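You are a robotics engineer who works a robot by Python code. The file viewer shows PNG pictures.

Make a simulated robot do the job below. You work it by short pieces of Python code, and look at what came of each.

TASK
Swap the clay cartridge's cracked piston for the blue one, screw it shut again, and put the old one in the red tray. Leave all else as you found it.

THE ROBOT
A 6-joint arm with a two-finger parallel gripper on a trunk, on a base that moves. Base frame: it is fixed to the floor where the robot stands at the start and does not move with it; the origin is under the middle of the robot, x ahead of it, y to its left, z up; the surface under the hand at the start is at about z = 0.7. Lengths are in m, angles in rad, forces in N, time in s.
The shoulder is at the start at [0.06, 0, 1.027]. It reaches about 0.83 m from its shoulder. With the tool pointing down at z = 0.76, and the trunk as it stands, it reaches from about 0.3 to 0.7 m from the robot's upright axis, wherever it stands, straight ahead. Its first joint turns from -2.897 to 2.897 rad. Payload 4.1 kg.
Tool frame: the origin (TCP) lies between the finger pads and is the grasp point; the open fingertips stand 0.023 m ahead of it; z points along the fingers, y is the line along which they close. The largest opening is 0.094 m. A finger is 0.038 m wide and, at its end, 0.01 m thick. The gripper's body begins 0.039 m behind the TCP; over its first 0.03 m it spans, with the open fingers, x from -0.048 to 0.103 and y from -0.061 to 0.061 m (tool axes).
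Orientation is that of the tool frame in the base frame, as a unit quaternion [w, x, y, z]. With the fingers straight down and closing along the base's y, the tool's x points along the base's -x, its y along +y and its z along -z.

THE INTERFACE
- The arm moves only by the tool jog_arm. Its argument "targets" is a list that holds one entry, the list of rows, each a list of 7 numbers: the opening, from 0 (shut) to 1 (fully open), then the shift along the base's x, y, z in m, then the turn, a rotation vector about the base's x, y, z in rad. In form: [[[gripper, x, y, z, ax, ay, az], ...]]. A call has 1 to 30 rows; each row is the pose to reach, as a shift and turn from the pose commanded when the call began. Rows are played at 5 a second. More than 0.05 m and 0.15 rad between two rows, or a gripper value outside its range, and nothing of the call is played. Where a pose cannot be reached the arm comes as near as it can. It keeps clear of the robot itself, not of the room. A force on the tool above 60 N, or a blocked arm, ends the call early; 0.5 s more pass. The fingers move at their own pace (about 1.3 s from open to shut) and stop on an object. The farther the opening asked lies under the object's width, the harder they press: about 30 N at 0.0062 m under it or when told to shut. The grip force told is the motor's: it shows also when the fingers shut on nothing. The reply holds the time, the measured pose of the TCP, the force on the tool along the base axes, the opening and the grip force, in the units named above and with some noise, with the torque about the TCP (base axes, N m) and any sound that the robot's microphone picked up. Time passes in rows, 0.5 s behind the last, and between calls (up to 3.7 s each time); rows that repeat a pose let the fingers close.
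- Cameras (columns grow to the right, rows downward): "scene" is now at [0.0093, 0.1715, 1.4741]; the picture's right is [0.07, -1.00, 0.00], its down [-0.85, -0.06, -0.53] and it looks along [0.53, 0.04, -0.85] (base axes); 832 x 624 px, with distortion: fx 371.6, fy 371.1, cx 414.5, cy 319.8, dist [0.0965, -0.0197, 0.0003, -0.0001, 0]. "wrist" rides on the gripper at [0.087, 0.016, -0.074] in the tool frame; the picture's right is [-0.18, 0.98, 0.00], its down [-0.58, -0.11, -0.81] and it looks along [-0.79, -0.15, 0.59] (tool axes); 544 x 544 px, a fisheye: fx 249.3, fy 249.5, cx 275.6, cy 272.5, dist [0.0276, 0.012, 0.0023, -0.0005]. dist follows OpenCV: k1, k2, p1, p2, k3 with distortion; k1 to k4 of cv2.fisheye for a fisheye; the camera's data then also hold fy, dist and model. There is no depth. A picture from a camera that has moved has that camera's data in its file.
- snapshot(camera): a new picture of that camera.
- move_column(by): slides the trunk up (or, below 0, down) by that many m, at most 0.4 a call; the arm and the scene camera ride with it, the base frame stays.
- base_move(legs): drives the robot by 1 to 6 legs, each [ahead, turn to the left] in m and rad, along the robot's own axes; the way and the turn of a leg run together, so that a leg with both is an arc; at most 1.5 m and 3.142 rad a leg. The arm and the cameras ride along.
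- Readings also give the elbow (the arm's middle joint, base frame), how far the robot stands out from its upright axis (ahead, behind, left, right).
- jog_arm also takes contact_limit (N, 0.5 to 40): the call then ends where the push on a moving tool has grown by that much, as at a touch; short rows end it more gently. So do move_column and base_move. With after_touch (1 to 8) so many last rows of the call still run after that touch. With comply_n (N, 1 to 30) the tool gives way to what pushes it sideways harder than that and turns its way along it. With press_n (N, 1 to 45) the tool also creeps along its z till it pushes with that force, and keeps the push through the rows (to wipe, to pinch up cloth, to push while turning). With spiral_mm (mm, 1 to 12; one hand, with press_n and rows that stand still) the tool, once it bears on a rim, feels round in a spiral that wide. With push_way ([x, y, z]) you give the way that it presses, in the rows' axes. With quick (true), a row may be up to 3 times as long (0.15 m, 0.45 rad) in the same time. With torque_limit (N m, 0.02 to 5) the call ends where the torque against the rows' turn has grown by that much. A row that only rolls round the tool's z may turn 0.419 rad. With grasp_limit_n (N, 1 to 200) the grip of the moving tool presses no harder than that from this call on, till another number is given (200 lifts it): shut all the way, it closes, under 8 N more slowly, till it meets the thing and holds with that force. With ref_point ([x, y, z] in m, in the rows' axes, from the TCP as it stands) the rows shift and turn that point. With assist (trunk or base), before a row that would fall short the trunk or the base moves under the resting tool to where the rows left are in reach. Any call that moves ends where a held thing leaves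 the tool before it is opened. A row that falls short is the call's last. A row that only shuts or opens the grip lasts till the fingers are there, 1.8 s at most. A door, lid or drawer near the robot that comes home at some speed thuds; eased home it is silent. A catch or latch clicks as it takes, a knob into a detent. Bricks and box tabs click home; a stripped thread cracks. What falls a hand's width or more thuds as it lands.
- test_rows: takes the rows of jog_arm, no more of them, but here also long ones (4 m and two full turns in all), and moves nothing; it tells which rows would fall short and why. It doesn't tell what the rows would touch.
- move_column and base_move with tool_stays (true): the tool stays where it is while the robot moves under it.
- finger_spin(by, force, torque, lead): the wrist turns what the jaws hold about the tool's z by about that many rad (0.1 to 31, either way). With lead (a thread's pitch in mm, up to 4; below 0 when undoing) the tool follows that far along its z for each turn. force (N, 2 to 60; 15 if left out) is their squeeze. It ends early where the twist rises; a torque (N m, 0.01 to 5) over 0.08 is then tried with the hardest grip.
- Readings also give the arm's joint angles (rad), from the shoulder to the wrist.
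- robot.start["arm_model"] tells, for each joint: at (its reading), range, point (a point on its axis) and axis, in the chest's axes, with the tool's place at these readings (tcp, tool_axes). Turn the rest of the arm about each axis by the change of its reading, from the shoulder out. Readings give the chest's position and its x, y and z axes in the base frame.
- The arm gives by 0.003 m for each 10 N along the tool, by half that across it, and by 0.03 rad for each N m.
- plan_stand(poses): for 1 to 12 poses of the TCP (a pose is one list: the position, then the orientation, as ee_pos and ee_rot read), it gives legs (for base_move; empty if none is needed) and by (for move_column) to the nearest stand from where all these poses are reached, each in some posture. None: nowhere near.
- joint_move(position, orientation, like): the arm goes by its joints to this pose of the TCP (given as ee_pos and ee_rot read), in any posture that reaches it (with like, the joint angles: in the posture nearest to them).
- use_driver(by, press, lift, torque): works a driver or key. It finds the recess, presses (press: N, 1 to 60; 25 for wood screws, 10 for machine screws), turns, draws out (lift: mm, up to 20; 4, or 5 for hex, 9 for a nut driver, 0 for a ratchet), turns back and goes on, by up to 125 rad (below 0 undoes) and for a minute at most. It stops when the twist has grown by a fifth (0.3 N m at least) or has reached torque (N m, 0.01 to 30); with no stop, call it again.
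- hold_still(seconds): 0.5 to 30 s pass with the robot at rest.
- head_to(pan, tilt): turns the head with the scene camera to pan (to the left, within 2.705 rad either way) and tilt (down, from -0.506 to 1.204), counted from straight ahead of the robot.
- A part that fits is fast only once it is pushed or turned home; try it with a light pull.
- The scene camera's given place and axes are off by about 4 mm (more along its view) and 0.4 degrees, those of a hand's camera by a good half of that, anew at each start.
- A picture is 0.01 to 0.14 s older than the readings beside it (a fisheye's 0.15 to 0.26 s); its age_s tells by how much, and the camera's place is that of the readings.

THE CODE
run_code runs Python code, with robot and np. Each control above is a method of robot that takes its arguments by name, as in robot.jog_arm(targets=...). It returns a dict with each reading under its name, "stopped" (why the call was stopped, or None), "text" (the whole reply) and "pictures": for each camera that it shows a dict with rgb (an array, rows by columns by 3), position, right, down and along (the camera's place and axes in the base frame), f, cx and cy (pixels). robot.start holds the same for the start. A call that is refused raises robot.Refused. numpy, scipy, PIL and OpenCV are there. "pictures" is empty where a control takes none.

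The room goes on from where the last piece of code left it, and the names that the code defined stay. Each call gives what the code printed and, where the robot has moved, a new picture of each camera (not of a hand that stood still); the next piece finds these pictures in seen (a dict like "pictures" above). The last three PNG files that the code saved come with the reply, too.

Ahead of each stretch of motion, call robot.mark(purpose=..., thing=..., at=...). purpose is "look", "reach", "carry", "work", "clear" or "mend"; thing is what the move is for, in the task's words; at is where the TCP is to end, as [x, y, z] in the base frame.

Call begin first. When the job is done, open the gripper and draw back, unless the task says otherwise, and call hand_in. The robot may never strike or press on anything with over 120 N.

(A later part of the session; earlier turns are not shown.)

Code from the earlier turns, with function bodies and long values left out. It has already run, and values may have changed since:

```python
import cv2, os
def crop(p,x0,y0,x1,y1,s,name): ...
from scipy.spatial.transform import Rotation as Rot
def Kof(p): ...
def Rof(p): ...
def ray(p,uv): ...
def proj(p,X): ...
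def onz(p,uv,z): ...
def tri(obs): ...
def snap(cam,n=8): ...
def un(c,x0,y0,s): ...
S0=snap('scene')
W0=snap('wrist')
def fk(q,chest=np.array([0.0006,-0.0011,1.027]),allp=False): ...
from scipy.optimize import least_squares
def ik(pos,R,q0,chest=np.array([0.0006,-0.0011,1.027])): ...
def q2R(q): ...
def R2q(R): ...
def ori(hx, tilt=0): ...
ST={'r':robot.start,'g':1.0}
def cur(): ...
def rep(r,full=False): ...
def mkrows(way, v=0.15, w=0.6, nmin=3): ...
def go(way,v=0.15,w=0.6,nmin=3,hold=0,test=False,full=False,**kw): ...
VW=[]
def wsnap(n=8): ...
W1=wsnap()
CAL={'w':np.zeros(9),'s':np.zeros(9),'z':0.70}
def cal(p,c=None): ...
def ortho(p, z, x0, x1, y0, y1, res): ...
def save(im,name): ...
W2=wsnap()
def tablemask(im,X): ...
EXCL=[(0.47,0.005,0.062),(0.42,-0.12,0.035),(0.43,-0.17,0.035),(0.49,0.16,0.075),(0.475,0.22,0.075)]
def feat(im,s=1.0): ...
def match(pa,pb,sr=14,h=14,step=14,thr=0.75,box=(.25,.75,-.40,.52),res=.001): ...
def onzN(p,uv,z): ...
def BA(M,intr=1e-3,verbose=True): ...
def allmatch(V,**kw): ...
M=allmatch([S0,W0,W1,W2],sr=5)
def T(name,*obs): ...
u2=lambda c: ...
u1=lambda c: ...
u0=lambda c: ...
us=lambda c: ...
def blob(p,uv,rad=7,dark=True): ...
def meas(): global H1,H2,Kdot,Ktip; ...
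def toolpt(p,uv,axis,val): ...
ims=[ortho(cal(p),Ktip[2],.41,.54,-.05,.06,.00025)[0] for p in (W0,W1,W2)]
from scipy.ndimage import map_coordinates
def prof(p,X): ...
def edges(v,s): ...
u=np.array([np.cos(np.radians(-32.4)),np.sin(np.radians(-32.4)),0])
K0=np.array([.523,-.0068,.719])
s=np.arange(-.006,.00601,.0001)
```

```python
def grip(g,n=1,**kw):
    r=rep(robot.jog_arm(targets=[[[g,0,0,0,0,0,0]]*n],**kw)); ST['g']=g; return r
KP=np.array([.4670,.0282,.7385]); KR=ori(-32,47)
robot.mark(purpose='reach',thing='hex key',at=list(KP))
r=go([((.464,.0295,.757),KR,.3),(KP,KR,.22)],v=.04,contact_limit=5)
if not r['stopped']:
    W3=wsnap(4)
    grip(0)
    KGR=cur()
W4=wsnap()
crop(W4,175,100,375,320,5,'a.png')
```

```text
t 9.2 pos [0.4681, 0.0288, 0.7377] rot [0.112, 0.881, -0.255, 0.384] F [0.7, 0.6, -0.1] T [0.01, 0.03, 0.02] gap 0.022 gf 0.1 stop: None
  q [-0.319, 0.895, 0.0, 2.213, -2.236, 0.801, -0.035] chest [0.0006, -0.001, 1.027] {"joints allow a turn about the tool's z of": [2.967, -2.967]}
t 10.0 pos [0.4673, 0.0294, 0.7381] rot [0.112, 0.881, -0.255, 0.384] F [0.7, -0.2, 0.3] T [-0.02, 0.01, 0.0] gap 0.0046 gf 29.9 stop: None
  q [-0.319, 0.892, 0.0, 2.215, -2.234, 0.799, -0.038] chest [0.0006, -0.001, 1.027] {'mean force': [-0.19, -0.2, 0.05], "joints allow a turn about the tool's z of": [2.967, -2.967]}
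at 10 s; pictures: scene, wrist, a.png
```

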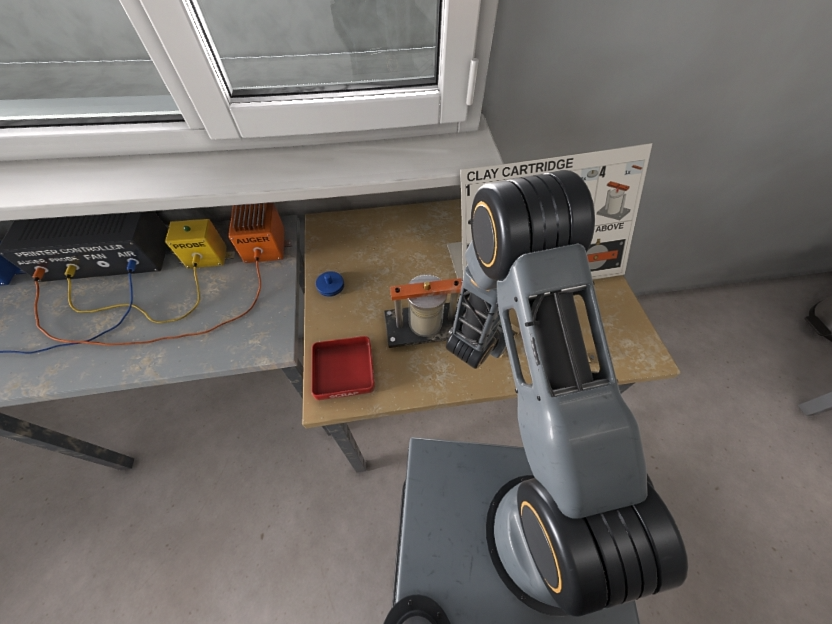

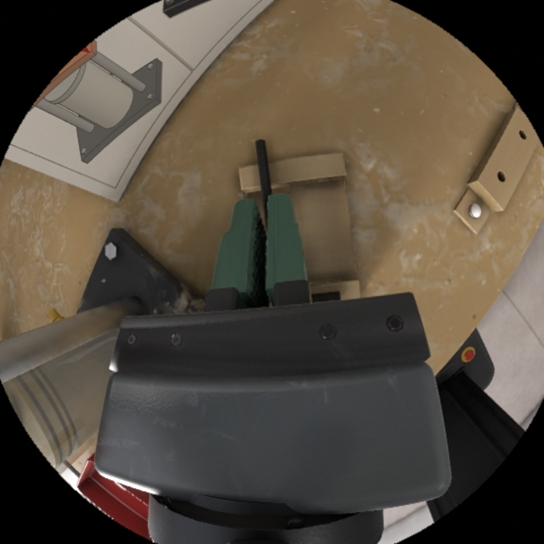

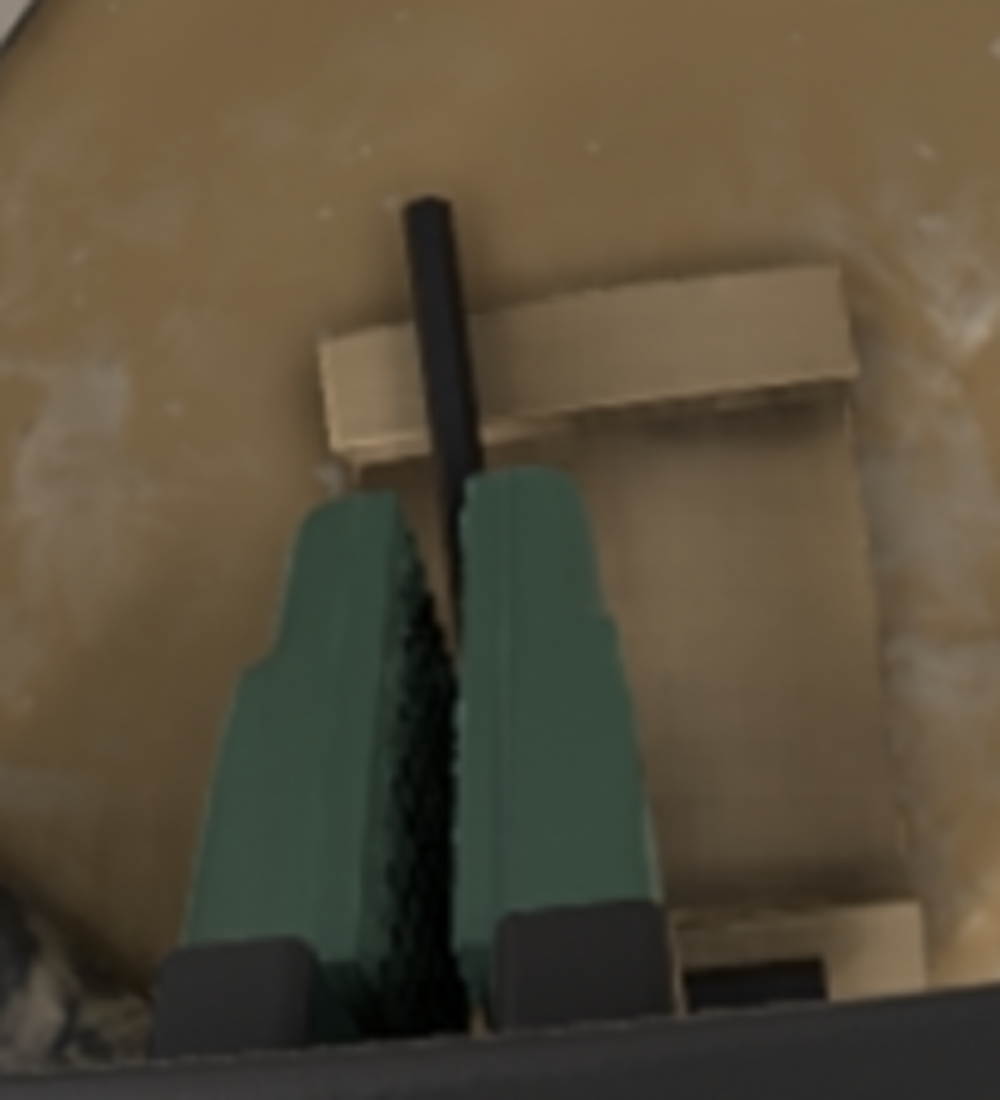

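```python
print(list(r['pictures'].keys()))
off=np.array([(np.array(p['position'])-p['ee'][0])@p['ee'][1] for p in VW]); print(off)
CAMP=off.mean(0); CAMR=Rot.from_matrix(np.array([p['ee'][1].T@Rof(p) for p in VW])).mean().as_matrix(); print(CAMP,CAMR)
OFFS=[(o,p['ee'][1].T@Rof(p)) for o,p in zip(off,VW)]
def eeof(p):
    R=Rof(p)@CAMR.T; return np.array(p['position'])-R@CAMP,R
def cur():
    p=robot.snapshot(camera='wrist')['pictures']['wrist']; r=ST['r']
    if ST.get('used') is not r:
        R=q2R(r['ee_rot']); OFFS.append(((np.array(p['position'])-r['ee_pos'])@R,R.T@Rof(p))); ST['used']=r
    return eeof(p)
for p in VW: p['ee']=eeof(p)
KGR=cur(); e,R=KGR; print(KGR)
tipW=onz(cal(W4),un((427,200),175,100,5),.7200); print(tipW); tipW[2]=.719
KT=(tipW-e)@R; KD=np.array([R[0,0],R[1,0],0]); KD=KD/np.linalg.norm(KD)@R; print(KT,KD)
PR=ori(-110,-43); print(PR@KD)
PP=H1+[0,0,.007]-PR@KT; print(PP)
robot.mark(purpose='carry',thing='hex key',at=list(PP-[0,0,.017]))
way=[((.463,.022,.78),ori(-34,42),0),((.44,-.05,.825),ori(-72,0),0),(PP+[0,0.003,.02],ori(-108,-41),0),(PP,PR,0)]
go(way,test=True)
r=go(way,v=.12,w=.55)
W5=wsnap(); S5=snap('scene')
print(cur()[0]+cur()[1]@KT,H1)
crop(W5,200,60,340,210,7,'a.png')
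```

```text
[]
[[ 0.0855  0.0157 -0.072 ]
 [ 0.0862  0.0143 -0.0714]
 [ 0.0869  0.0154 -0.0722]
 [ 0.0861  0.0167 -0.0727]
 [ 0.0867  0.0172 -0.0716]]
[ 0.0863  0.0159 -0.072 ] [[-0.1839 -0.5812 -0.7927]
 [ 0.9829 -0.1084 -0.1486]
 [ 0.0004 -0.8065  0.5913]]
(array([0.4669, 0.0281, 0.7382]), array([[ 0.5767, -0.5337,  0.6185],
       [-0.3629, -0.8457, -0.3914],
       [ 0.7319,  0.0013, -0.6814]]))
[ 0.5211 -0.0074  0.72  ]
[0.0301 0.0011 0.0605] [ 0.6814 -0.0014  0.7319]
[ 0.0016  0.0003 -1.    ]
[ 0.4109 -0.1379  0.7878]
21 every row is in reach
t 15.1 pos [0.411, -0.1374, 0.7885] rot [0.302, -0.535, 0.761, 0.209] F [-0.4, 0.3, -0.1] T [-0.02, -0.01, 0.0] gap 0.0046 gf 30.3 stop: None
  q [0.681, 0.791, 0.0, 1.997, 0.951, 0.916, -2.721] chest [0.0006, -0.001, 1.027] {"joints allow a turn about the tool's z of": [5.585, -0.175]}
[ 0.4179 -0.1216  0.7221] [ 0.4165 -0.1195  0.7161]
at 15 s; pictures: scene, wrist, a.png
```

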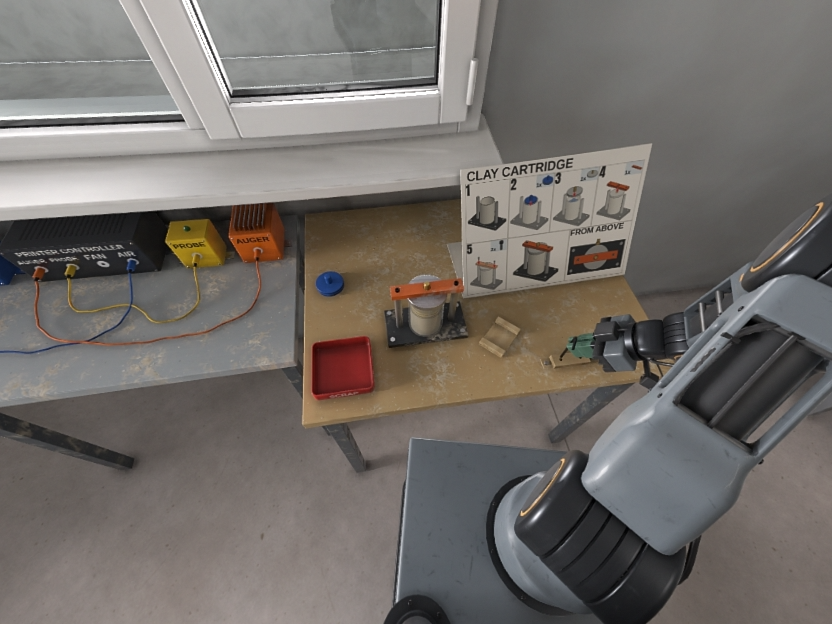

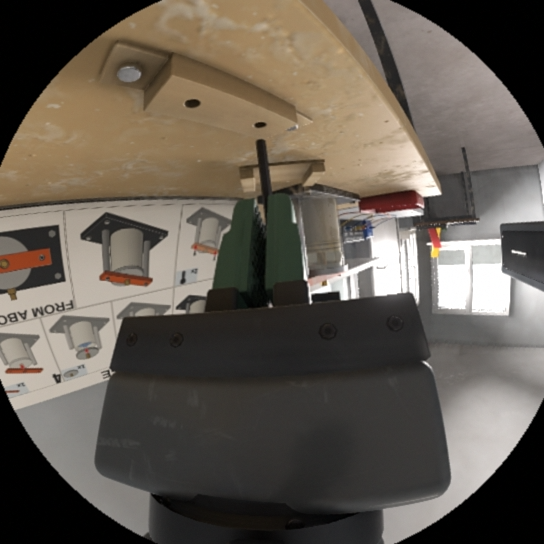

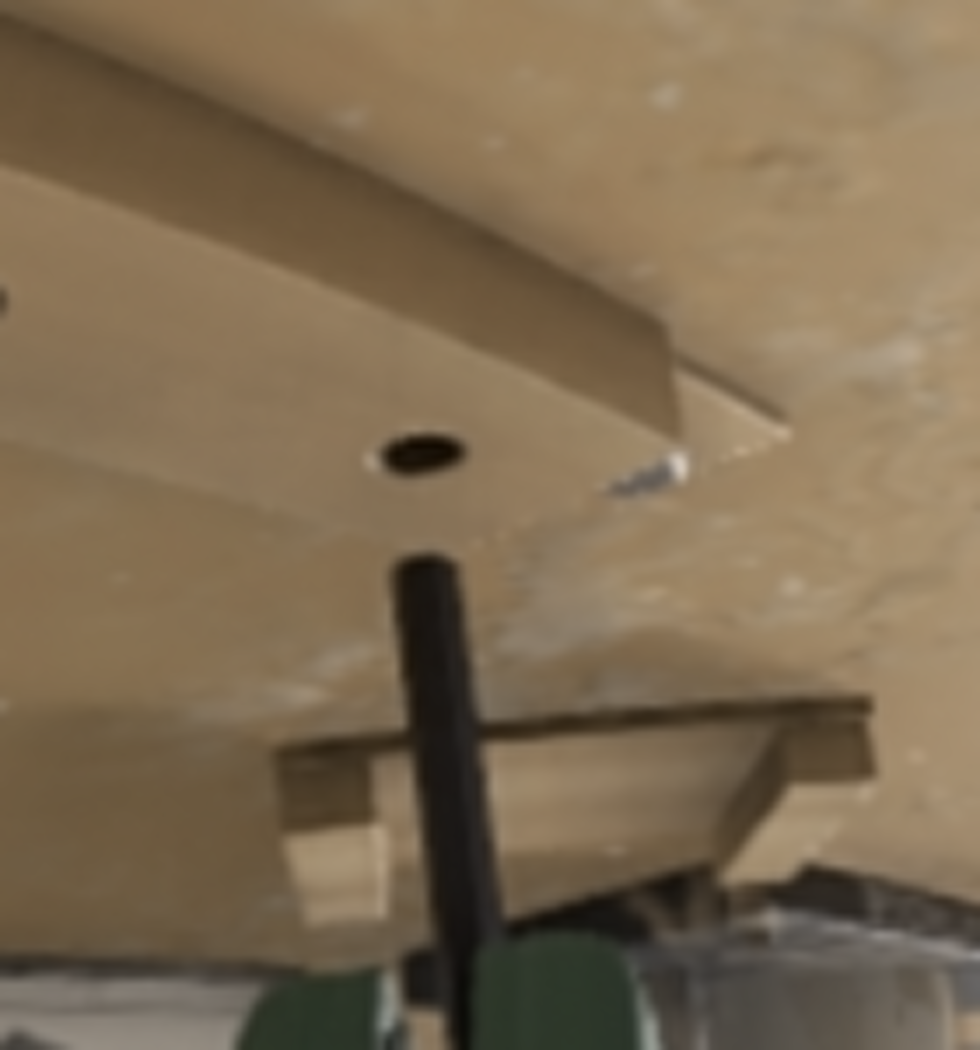

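```python
print(np.array([o[0] for o in OFFS])); e,R=cur(); print(e,PP,Rot.from_matrix(R@PR.T).as_rotvec(),Rot.from_matrix(q2R(ST['r']['ee_rot'])@PR.T).as_rotvec())
print(fk(ST['r']['joint angles']))
h1=un((422,454),200,60,7); h2=blob(W5,(192,103),11)[0]
print(h1,proj(cal(W5),H1),h2,proj(cal(W5),H2))
M=allmatch([S0,W0,W1,W2,W4,W5],sr=5); BA(M,1); BA(M)
meas()
print(h1,proj(cal(W5),H1),h2,proj(cal(W5),H2))
print(onz(cal(W5),h1,H1[2]),onz(cal(W5),h2,H2[2]))
print('tip px',proj(cal(W5),e+R@KT),un((424,567),200,60,7))
print('scene',proj(cal(S5),[e+R@KT,e+R@(KT-.092*KD),H1]))
crop(S5,540,325,600,375,18,'a.png')
crop(W5,290,175,380,290,9,'b.png')
```

```text
[[ 0.0855  0.0157 -0.072 ]
 [ 0.0862  0.0143 -0.0714]
 [ 0.0869  0.0154 -0.0722]
 [ 0.0861  0.0167 -0.0727]
 [ 0.0867  0.0172 -0.0716]
 [ 0.0867  0.0172 -0.0716]
 [ 0.0888  0.0141 -0.0723]]
[ 0.4121 -0.14    0.7868] [ 0.4109 -0.1379  0.7878] [-0.0013 -0.003   0.0003] [-0.0003 -0.0053  0.0018]
(array([ 0.4115, -0.1383,  0.788 ]), array([[-0.2463, -0.9403,  0.2346],
       [-0.688 ,  0.3402,  0.641 ],
       [-0.6826, -0.0035, -0.7308]]))
(259.85714285714283, 124.42857142857143) [263.1882 131.406 ] [192.1643 103.0157] [197.7729 111.5397]
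{'w': array([-0.001 , -0.003 , -0.0022, -0.0069, -0.0201,  0.0042,  0.0035, -7.0215, -0.5262]), 's': array([ 0.0032, -0.0147,  0.0216, -0.0016, -0.0149, -0.0017, -0.0296, -0.2219, -0.4985]), 'z': np.float64(0.6970326908292548)} cost 1511.025359722513
sd [0.0002 0.0002 0.0003 0.0006 0.0015 0.0008 0.0006 0.4438 0.1986 0.001  0.0014 0.0048 0.0027 0.0011 0.001  0.0054 0.5181 0.9361 0.0003]
[(294, 0.15), (108, 0.29), (123, 0.44), (186, 0.35), (152, 0.33), (78, 0.29), (89, 0.54), (79, 0.38), (44, 0.49), (104, 1.46)]
{'w': array([ 0.0018, -0.0013, -0.0035, -0.0093,  0.0035,  0.0021,  0.    , -0.    , -0.0001]), 's': array([ 0.0057, -0.0041, -0.0045,  0.0074, -0.0156, -0.0066, -0.    , -0.    , -0.    ]), 'z': np.float64(0.7000967203533025)} cost 1786.2899922598112
sd [0.0001 0.0001 0.0001 0.0003 0.0002 0.0006 0.     0.001  0.001  0.0004 0.0007 0.0006 0.0006 0.0006 0.0006 0.     0.001  0.001  0.0002]
[(294, 0.2), (108, 0.25), (123, 0.43), (186, 0.35), (152, 0.36), (78, 0.2), (89, 0.98), (79, 0.7), (44, 0.98), (104, 1.54)]
tip [ 0.5261 -0.0068  0.7176] [[0.3, -0.2], [-0.1, 0.4], [-0.1, 0.5], [-0.2, 0.5]]
dot [0.4859 0.0194 0.7184] [[0.2, 0.0], [0.3, -0.3], [0.1, 0.4]]
short [0.4289 0.013  0.7171] [[0.3, -0.1], [-0.1, 0.4], [-0.0, 0.1]]
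railF far-right [ 0.4906 -0.0376  0.7136] [[-0.1, 0.2], [0.3, -0.1], [-0.2, 0.1], [0.0, -0.1]]
railF far-left [0.5231 0.0134 0.7136] [[0.6, -0.4], [0.6, -0.1], [-0.2, 0.6], [-0.2, 0.1]]
railR near-left [0.4497 0.0599 0.7143] [[-0.1, -0.3], [0.2, 0.0]]
railR far-left [0.461  0.0526 0.7133] [[0.2, -0.0], [0.4, -0.4], [0.1, 0.5]]
railF inner right [ 0.4801 -0.0306  0.7135] [[0.1, 0.2], [-0.1, -0.1], [0.1, 0.1]]
H1 [ 0.4176 -0.1208  0.7133] [[-0.1, -0.2], [0.8, -0.0], [-0.3, 0.2], [-0.0, -0.0]]
H2 [ 0.4275 -0.1638  0.7135] [[0.1, -0.0], [0.5, -0.3], [-0.2, 0.2], [-0.2, -0.1]]
(259.85714285714283, 124.42857142857143) [263.1936 129.466 ] [192.1643 103.0157] [197.1539 109.5849]
[ 0.4157 -0.1277  0.7133] [ 0.4249 -0.1696  0.7135]
tip px [263.847  142.8755] (260.14285714285717, 140.57142857142856)
scene [[561.932  357.2217]
 [576.7977 336.9001]
 [560.2898 359.0577]]
at 15 s; pictures: a.png, b.png
```

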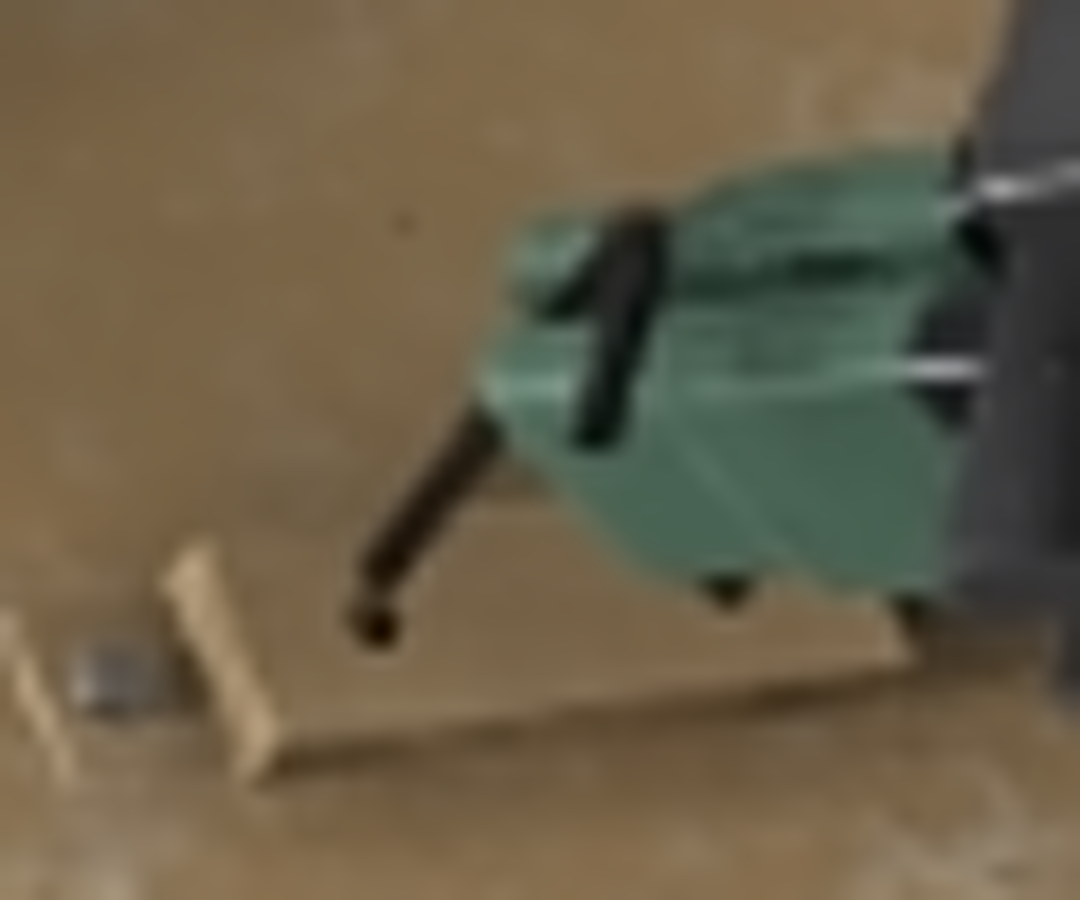

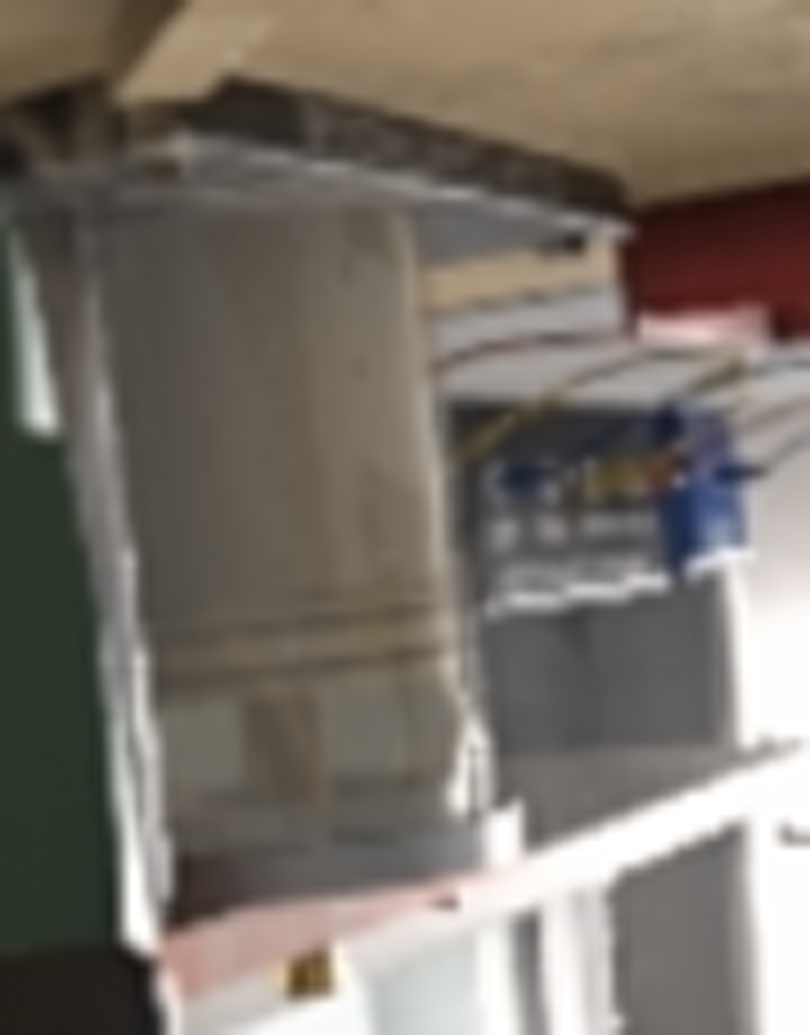

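```python
print(W3['position'],W4['position'],W3['along'],W4['along'])
M=allmatch([S0,W0,W1,W2],sr=8); BA(M)
def cal(p,c=None,d=None):
    if c is None: c=CAL['w'] if p['model']=='fisheye' else CAL['s']
    if d is None: d=p.get('d',np.zeros(6))
    R=Rof(p); q=dict(p); R2=R@Rot.from_rotvec(c[3:6]).as_matrix(); pos=np.array(p['position'])+R@c[:3]
    if p['model']=='fisheye':
        D=Rot.from_rotvec(d[3:]).as_matrix(); e=p['ee'][0]; pos=e+D@(pos-e)+d[:3]; R2=D@R2
    q['position']=pos; q['right'],q['down'],q['along']=R2.T
    q['f']=p['f']*(1+c[6]); q['fy']=p['fy']*(1+c[6]); q['cx']=p['cx']+c[7]; q['cy']=p['cy']+c[8]
    return q
def toolpt(p,uv,axis,val):
    c=cal(p,d=np.zeros(6)); e,R=p['ee']; o=(c['position']-e)@R; d=ray(c,uv)@R; return o+d*(val-o[axis])/d[axis]
def trueee(p):
    d=p.get('d',np.zeros(6)); return p['ee'][0]+d[:3],Rot.from_rotvec(d[3:]).as_matrix()@p['ee'][1]
def BA2(V,M,PT,sp=.0012,sr=.005,intr=1e-3):
    sw=np.array([.003]*3+[.006]*3+[.004*intr,1*intr,1*intr]); ss=np.array([.005]*3+[.008]*3+[.004*intr,1*intr,1*intr]); sd=np.array([sp]*3+[sr]*3)
    def f(x,sep=False):
        cw,cs,z=x[:9]*sw,x[9:18]*ss,.7+x[18]*.01; out=[]
        C={id(p):cal(p,cw,x[19+6*i:25+6*i]*sd) for i,p in enumerate(V)}; sc=cal(S0,cs)
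        g=lambda p:C.get(id(p),sc)
        for pa,pb,m in M:
            out.append((onzN(g(pa),m[:,:2],z)-onzN(g(pb),m[:,2:],z))[:,:2].ravel()/.0004)
        for obs in PT:
            X,_=tri([(g(p),uv) for p,uv in obs]); out.append(np.concatenate([proj(g(p),X)-uv for p,uv in obs])/.3)
        return out if sep else np.concatenate(out+[x[:18],x[19:]])
    s=least_squares(f,np.zeros(19+6*len(V))); x=s.x
    CAL['w'],CAL['s'],CAL['z']=x[:9]*sw,x[9:18]*ss,.7+x[18]*.01
    print(CAL,'cost',s.cost)
    for i,p in enumerate(V): p['d']=x[19+6*i:25+6*i]*sd; print(i,p['d'])
    print([(len(o)//2,round(float(np.sqrt(np.mean(o**2))),2)) for o in f(x,True)])
u5=lambda c:un(c,200,60,7); u4=lambda c:un(c,175,100,5)
PT=[[(W2,blob(W2,(456,175))[0]),(W1,blob(W1,(255.5,130))[0]),(W0,blob(W0,(303,107),4)[0]),(S0,blob(S0,(560.5,359),4)[0]),(W4,blob(W4,(501,176))[0]),(W5,blob(W5,h1,9)[0])],
[(W2,blob(W2,(479,137))[0]),(W1,blob(W1,(208.5,96.5))[0]),(W0,blob(W0,(272,118),4)[0]),(S0,blob(S0,(580,356.5),4)[0]),(W4,blob(W4,(522,134))[0]),(W5,h2)],
[(W2,u2((845,122))),(W1,u1((175,285))),(W4,u4((838,264))),(W5,u5((287,830)))],
[(W2,u2((268,224))),(W1,u1((240,668))),(W4,u4((320,342))),(W5,u5((308,924)))]]
M=allmatch([S0,W0,W1,W2,W4],sr=6,thr=.85); V=[W0,W1,W2,W4,W5]; BA2(V,M,PT)
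M=allmatch([S0]+V,sr=4,thr=.8); BA2(V,M,PT)
H1=T('H1',*PT[0]); H2=T('H2',*PT[1])
ims=[ortho(cal(p),CAL['z'],.33,.63,-.30,.10,.001)[0] for p in (W1,W2,W4,W5)]
save(np.vstack([np.hstack(ims[:2]),np.hstack(ims[2:])]),'a.png')
```

```text
[0.4638 0.012  0.8503] [0.4637 0.0115 0.8504] [-0.0119  0.1816 -0.9833] [-0.0122  0.1819 -0.9832]
{'w': array([ 0.0042,  0.001 , -0.0028, -0.0029,  0.0032, -0.003 ,  0.    ,  0.    , -0.0001]), 's': array([ 0.0002, -0.0034,  0.0063,  0.0065, -0.0066, -0.0107,  0.    , -0.    , -0.    ]), 'z': np.float64(0.703149016999432)} cost 344.8830510252467
sd [0.0001 0.0001 0.0001 0.0004 0.0002 0.0006 0.     0.001  0.001  0.0004 0.0006 0.0006 0.0006 0.0006 0.0006 0.     0.001  0.001  0.0002]
[(297, 0.14), (118, 0.22), (132, 0.26), (185, 0.16), (148, 0.19), (88, 0.2)]
{'w': array([ 0.0039, -0.0004,  0.0002, -0.0006,  0.0014, -0.0003,  0.    , -0.    , -0.    ]), 's': array([-0.0003, -0.0022,  0.0121,  0.0073, -0.0045, -0.0089, -0.    ,  0.    , -0.    ]), 'z': np.float64(0.6997890164406829)} cost 280.5225379473106
0 [-0.0001  0.0003 -0.0012 -0.0013 -0.0026  0.0002]
1 [-0.0003 -0.0008  0.001  -0.0015  0.0019 -0.0011]
2 [-0.0004 -0.0003 -0.001  -0.0016 -0.0004  0.0012]
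3 [ 0.0006  0.0003  0.0007 -0.0014 -0.003  -0.0003]
4 [-0.0003  0.0005  0.001   0.0042 -0.0015 -0.0002]
[(273, 0.57), (103, 0.41), (120, 0.43), (166, 0.42), (139, 0.56), (77, 0.36), (89, 0.45), (76, 0.44), (46, 0.45), (117, 0.31), (6, 0.5), (6, 0.53), (4, 0.58), (4, 0.8)]
{'w': array([ 0.0042, -0.0006,  0.0006, -0.0004,  0.001 ,  0.    ,  0.    , -0.    , -0.    ]), 's': array([ 0.0006, -0.0023,  0.0143,  0.0072, -0.0045, -0.0084, -0.    , -0.    , -0.    ]), 'z': np.float64(0.7000808685941355)} cost 369.9897074744167
0 [-0.0001  0.0003 -0.0016 -0.0013 -0.0028  0.0001]
1 [-0.0002 -0.0008  0.001  -0.0013  0.0015 -0.0012]
2 [-0.0006 -0.0004 -0.0008 -0.0016 -0.0002  0.0012]
3 [ 0.0004  0.0002  0.0009 -0.0015 -0.0028 -0.0003]
4 [-0.0001  0.0007  0.0011  0.0034 -0.0008 -0.0006]
[(285, 0.5), (107, 0.41), (124, 0.44), (182, 0.43), (149, 0.45), (83, 0.35), (104, 0.45), (85, 0.46), (48, 0.45), (127, 0.23), (81, 0.52), (82, 0.48), (70, 0.37), (79, 0.59), (52, 0.75), (6, 0.51), (6, 0.5), (4, 0.75), (4, 0.75)]
H1 [ 0.4174 -0.1196  0.7128] [[-0.1, -0.0], [-0.1, 0.2], [0.0, -0.1], [-0.0, 0.1], [0.1, -0.3], [-0.2, 0.2]]
H2 [ 0.4272 -0.1622  0.7127] [[-0.0, -0.1], [-0.1, 0.1], [-0.0, -0.2], [-0.1, 0.1], [0.2, -0.4], [-0.1, 0.0]]
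at 15 s; pictures: a.png
```

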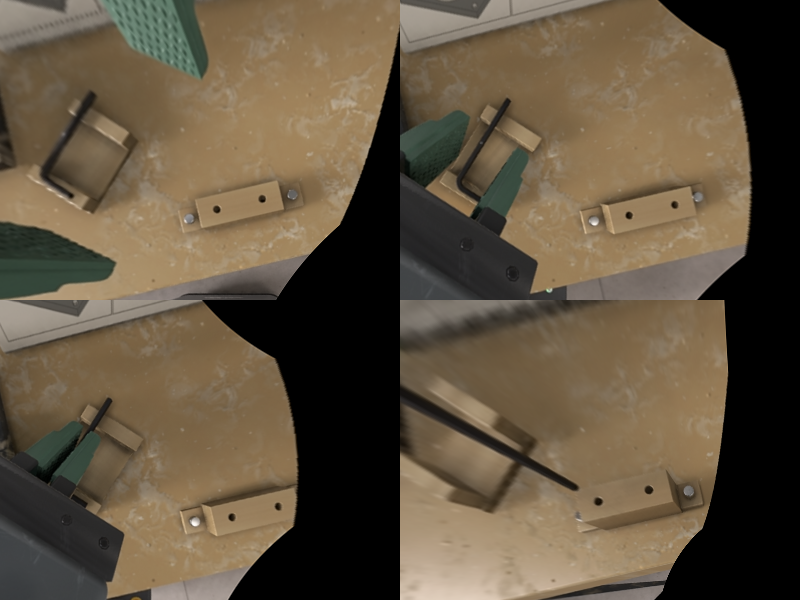

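```python
ra=T('rail',*PT[2]); rb=T('rail',*PT[3]); zk=(ra[2]+rb[2])/2+.0025
c4=cal(W4); tipW=onz(c4,u4((427,200)),zk+.001); tipW[2]=zk; midW=onz(c4,u4((453,420)),zk); print(tipW,midW)
e4,R4=trueee(W4); KT=(tipW-e4)@R4; KD=(tipW-midW)@R4; KD/=np.linalg.norm(KD); print(KT,KD)
e5,R5=trueee(W5); tip=e5+R5@KT; print('tip',tip,'H1',H1,'d',H1-tip,'dir',R5@KD)
print('px',(proj(cal(W5),tip)-[200,60]+.5)*7-.5)
print('scene',(proj(cal(S5),[tip,e5+R5@(KT-.045*KD),e5+R5@(KT-.092*KD),H1])-[540,325]+.5)*18-.5)
print('fingertips',toolpt(W2,u2((221,407)),0,.019),toolpt(W2,u2((725,322)),0,.019),toolpt(W2,u2((364,740)),0,-.019))
# key axis from the two cameras
s=np.arange(-.006,.00601,.0001); kd=R5@KD
for nm,p in (('W5',W5),('S5',S5)):
    for d in (.008,.016,.024,.032):
        c=tip-kd*d; n=np.cross(kd,c-cal(p)['position']); n/=np.linalg.norm(n)
        v=np.mean([prof(p,c+kd*t+s[:,None]*n) for t in np.linspace(-.003,.003,7)],0)
        a,b=edges(v,s); print(nm,d,n.round(2),'w %.2f c %.2f'%((b-a)*1e3,(a+b)*500))
```

```text
rail [ 0.4887 -0.0384  0.7134] [[-0.1, 0.1], [-0.1, -0.3], [-0.1, 0.3], [-0.1, 0.4]]
rail [0.5204 0.0118 0.7133] [[0.1, -0.2], [0.4, -0.1], [-0.3, -0.2], [-0.2, 0.0]]
[ 0.5236 -0.008   0.7159] [0.5017 0.0063 0.7159]
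[0.0284 0.0006 0.0649] [0.679  0.0136 0.734 ]
tip [ 0.4197 -0.1169  0.7211] H1 [ 0.4174 -0.1196  0.7128] d [-0.0023 -0.0028 -0.0083] dir [-0.0075  0.0105 -0.9999]
px [425.3786 564.8817]
scene [[370.8804 574.826 ]
 [503.4742 397.7993]
 [657.1743 193.5174]
 [374.342  624.2473]]
fingertips [ 0.019  -0.0161  0.0222] [0.019  0.0179 0.0227] [-0.019  -0.0168  0.0251]
W5 0.008 [ 0.88 -0.48 -0.01] w 5.50 c 0.15
W5 0.016 [ 0.88 -0.48 -0.01] w 5.40 c 0.00
W5 0.024 [ 0.88 -0.48 -0.01] w 5.50 c 0.05
W5 0.032 [ 0.88 -0.48 -0.01] w 3.80 c 0.90
S5 0.008 [-0.59 -0.81 -0.  ] w 4.80 c 0.60
S5 0.016 [-0.59 -0.81 -0.  ] w 4.80 c 0.60
S5 0.024 [-0.59 -0.81 -0.  ] w 5.00 c 0.70
S5 0.032 [-0.59 -0.81 -0.  ] w 4.90 c 0.65
at 15 s; pictures: none, as the robot has not moved
```

```python
def rel(d,rv=(0,0,0),g=None,n=3,hold=0,full=False,**kw):
    g0=ST['g']; g=g0 if g is None else g
    rows=[[float(g0+(g-g0)*s)]+[float(x*s) for x in d]+[float(x*s) for x in rv] for s in list(np.arange(1,n+1)/n)+[1]*hold]
    r=rep(robot.jog_arm(targets=[rows],**kw),full); ST['g']=g; return r
REF=[S0,W1,W2,W4,W5]
def loc(p,refs=None,pts=[],sr=6,verbose=True):
    sd=np.array([.0012]*3+[.004]*3)
    for it in range(2):
        XS=[];US=[]
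        for q in (REF if refs is None else refs):
            m=match(q,p,sr=sr if it==0 else 3,thr=.82)
            if len(m)>2: XS.append(onzN(cal(q),m[:,:2],CAL['z'])); US.append(m[:,2:])
        for X,uv in pts:
            XS.append(np.array([X]*5)); US.append(np.array([uv]*5))
        X=np.vstack(XS); U=np.vstack(US)
        s=least_squares(lambda x:np.r_[(proj(cal(p,d=x*sd),X)-U).ravel()/.4,x],np.zeros(6),loss='soft_l1'); p['d']=s.x*sd
    if verbose: print('loc',len(X),p['d'],'med px %.2f'%(np.median(np.abs(s.fun))*.4))
    return trueee(p)
r=rel([-.0021,-.0024,-.0065],contact_limit=3)
W6=wsnap(); S6=snap('scene'); e,R=loc(W6); tip=e+R@KT; print(tip,H1-tip)
kd=R@KD; s=np.arange(-.006,.00601,.0001)
for nm,p in (('W6',W6),('S6',S6)):
    for d in (.016,.024):
        c=tip-kd*d; n=np.cross(kd,c-cal(p)['position']); n/=np.linalg.norm(n)
        v=np.mean([prof(p,c+kd*t+s[:,None]*n) for t in np.linspace(-.003,.003,7)],0)
        a,b=edges(v,s); print(nm,d,n.round(2),'w %.2f c %.2f'%((b-a)*1e3,(a+b)*500))
crop(W6,230,105,290,165,14,'a.png')
```

```text
t 16.0 pos [0.4095, -0.1388, 0.7808] rot [0.302, -0.535, 0.761, 0.209] F [-0.4, -0.3, 0.2] T [0.01, -0.01, -0.02] gap 0.0046 gf 29.9 stop: None
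  q [0.689, 0.81, 0.0, 1.99, 0.953, 0.909, -2.735] chest [0.0006, -0.0011, 1.027] {"joints allow a turn about the tool's z of": [5.76, -0.175]}
loc 440 [ 0.0013  0.0014  0.0021 -0.0013  0.0019 -0.0008] med px 0.08
[ 0.4178 -0.1192  0.7155] [-0.0004 -0.0004 -0.0027]
W6 0.016 [ 0.88 -0.48 -0.01] w 5.40 c 0.10
W6 0.024 [ 0.88 -0.48 -0.01] w 5.40 c 0.00
S6 0.016 [-0.59 -0.81  0.  ] w 5.10 c 0.75
S6 0.024 [-0.59 -0.81  0.  ] w 4.70 c 0.75
at 16 s; pictures: scene, wrist, a.png
```

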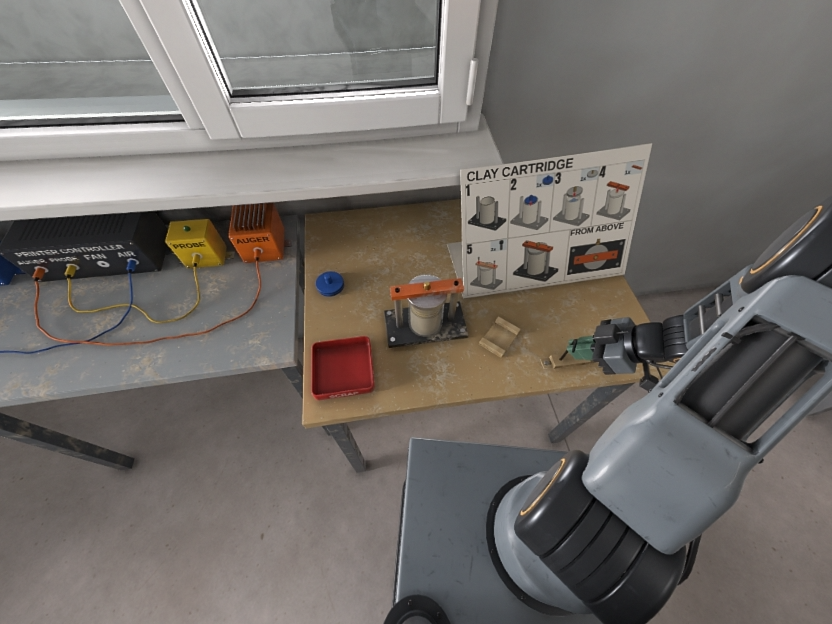

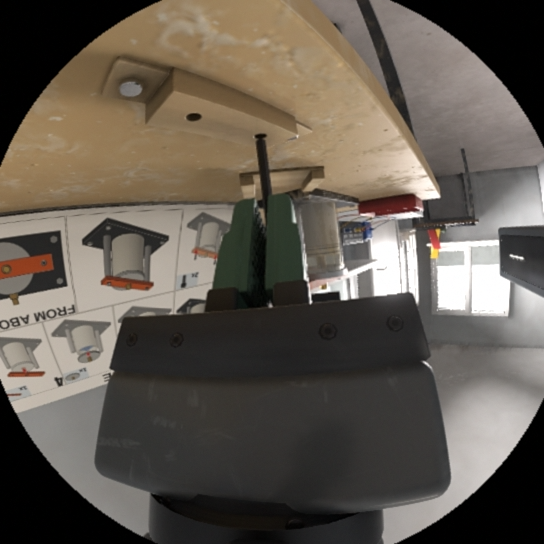

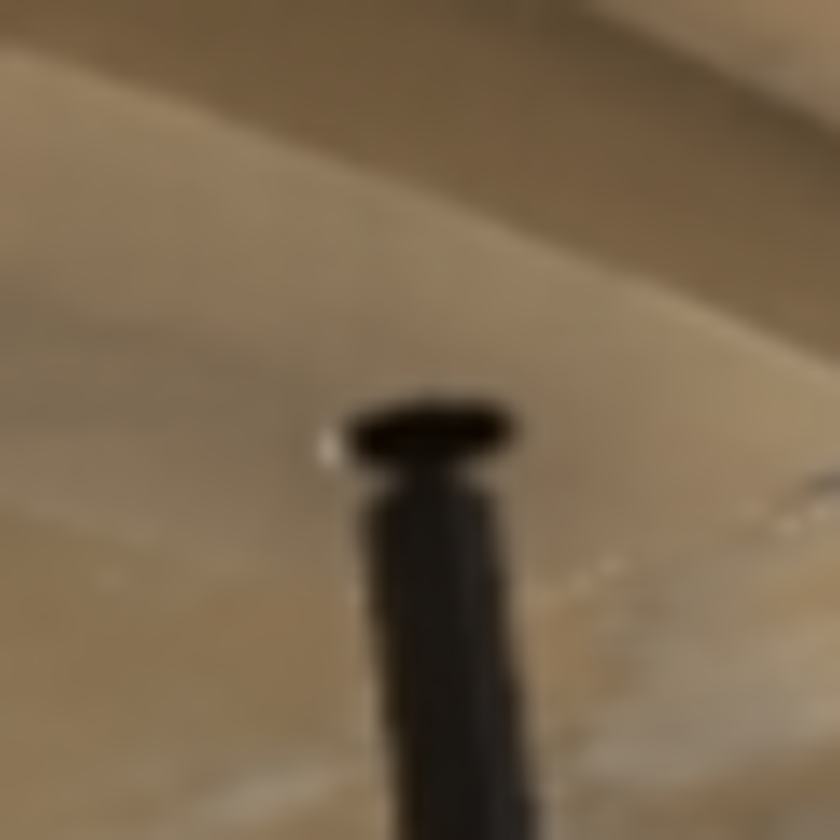

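```python
r=rel([0,0,-.0165],n=10,contact_limit=3,full=True)
W7=wsnap(); S7=snap('scene'); e,R=loc(W7); tip=e+R@KT; print(tip,H1-tip)
crop(W7,220,110,310,210,10,'a.png')
```

```text
time_s: 18.8
ee_pos: [0.4086, -0.1389, 0.7658]
ee_rot: [0.301, -0.535, 0.761, 0.209]
ft_force: [-0.4, 0.9, 1.0]
torque: [-0.05, 0.03, 0.0]
finger_gap: 0.0046
gripper_force: 29.8
joint angles: [0.689, 0.853, 0.0, 1.974, 0.97, 0.895, -2.763]
elbow: [0.2603, -0.1663, 1.2035]
joints allow a turn about the tool's z of: [5.76, -0.175]
trunk travel left (down, up): [-0.457, 0.133]
robot x, y, heading: [0.0016, 0.0007, -0.003]
stands out: [0.451, 0.255, 0.282, 0.307]
chest position: [0.0006, -0.0011, 1.027]
chest axes: [[1.0, 0.0, 0.0], [0.0, 1.0, 0.0], [0.0, 0.0, 1.0]]
head pan, tilt: [0.072, 1.012]
stopped in row 10: the force on the tool changed by as much as was asked; the commanded pose now lies on the row's line, as far along as the tool got
loc 369 [ 0.0017  0.0012 -0.0002  0.0013  0.0018  0.0001] med px 0.09
[ 0.4177 -0.1194  0.6997] [-0.0003 -0.0002  0.0131]
at 19 s; pictures: scene, wrist, a.png
```

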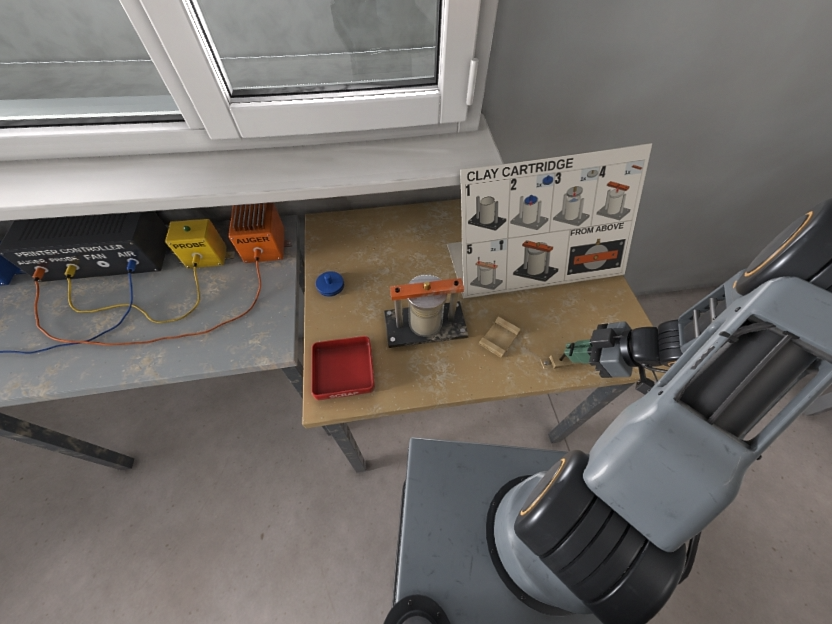

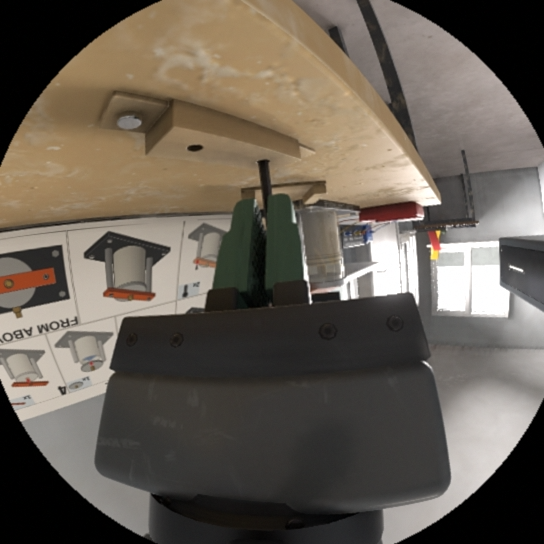

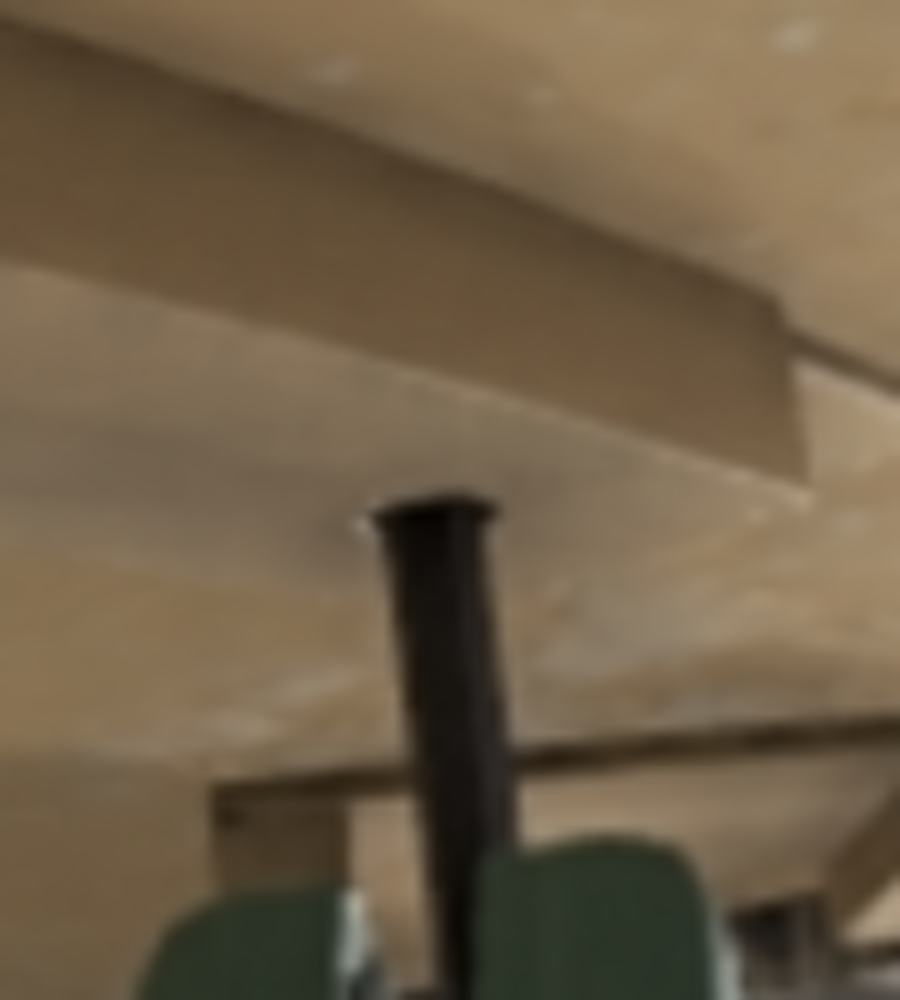

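```python
STAND=cur(); STANDtrue=trueee(W7)
robot.mark(purpose='clear',thing='hex key',at=[.398,-.168,.785])
grip(.36)
W8=wsnap(); S8=snap('scene')
crop(W8,200,120,360,320,5,'a.png'); crop(S8,540,325,600,375,18,'b.png')
```

```text
t 19.5 pos [0.4086, -0.1389, 0.7657] rot [0.301, -0.535, 0.761, 0.209] F [0.0, -0.1, 0.0] T [0.01, -0.01, 0.03] gap 0.0337 gf 0.0 stop: None
  q [0.689, 0.853, 0.0, 1.974, 0.97, 0.895, -2.763] chest [0.0006, -0.0011, 1.027] {'mean force': [-0.01, -0.04, -0.2], "joints allow a turn about the tool's z of": [5.76, -0.175]}
at 20 s; pictures: scene, wrist, a.png, b.png
```

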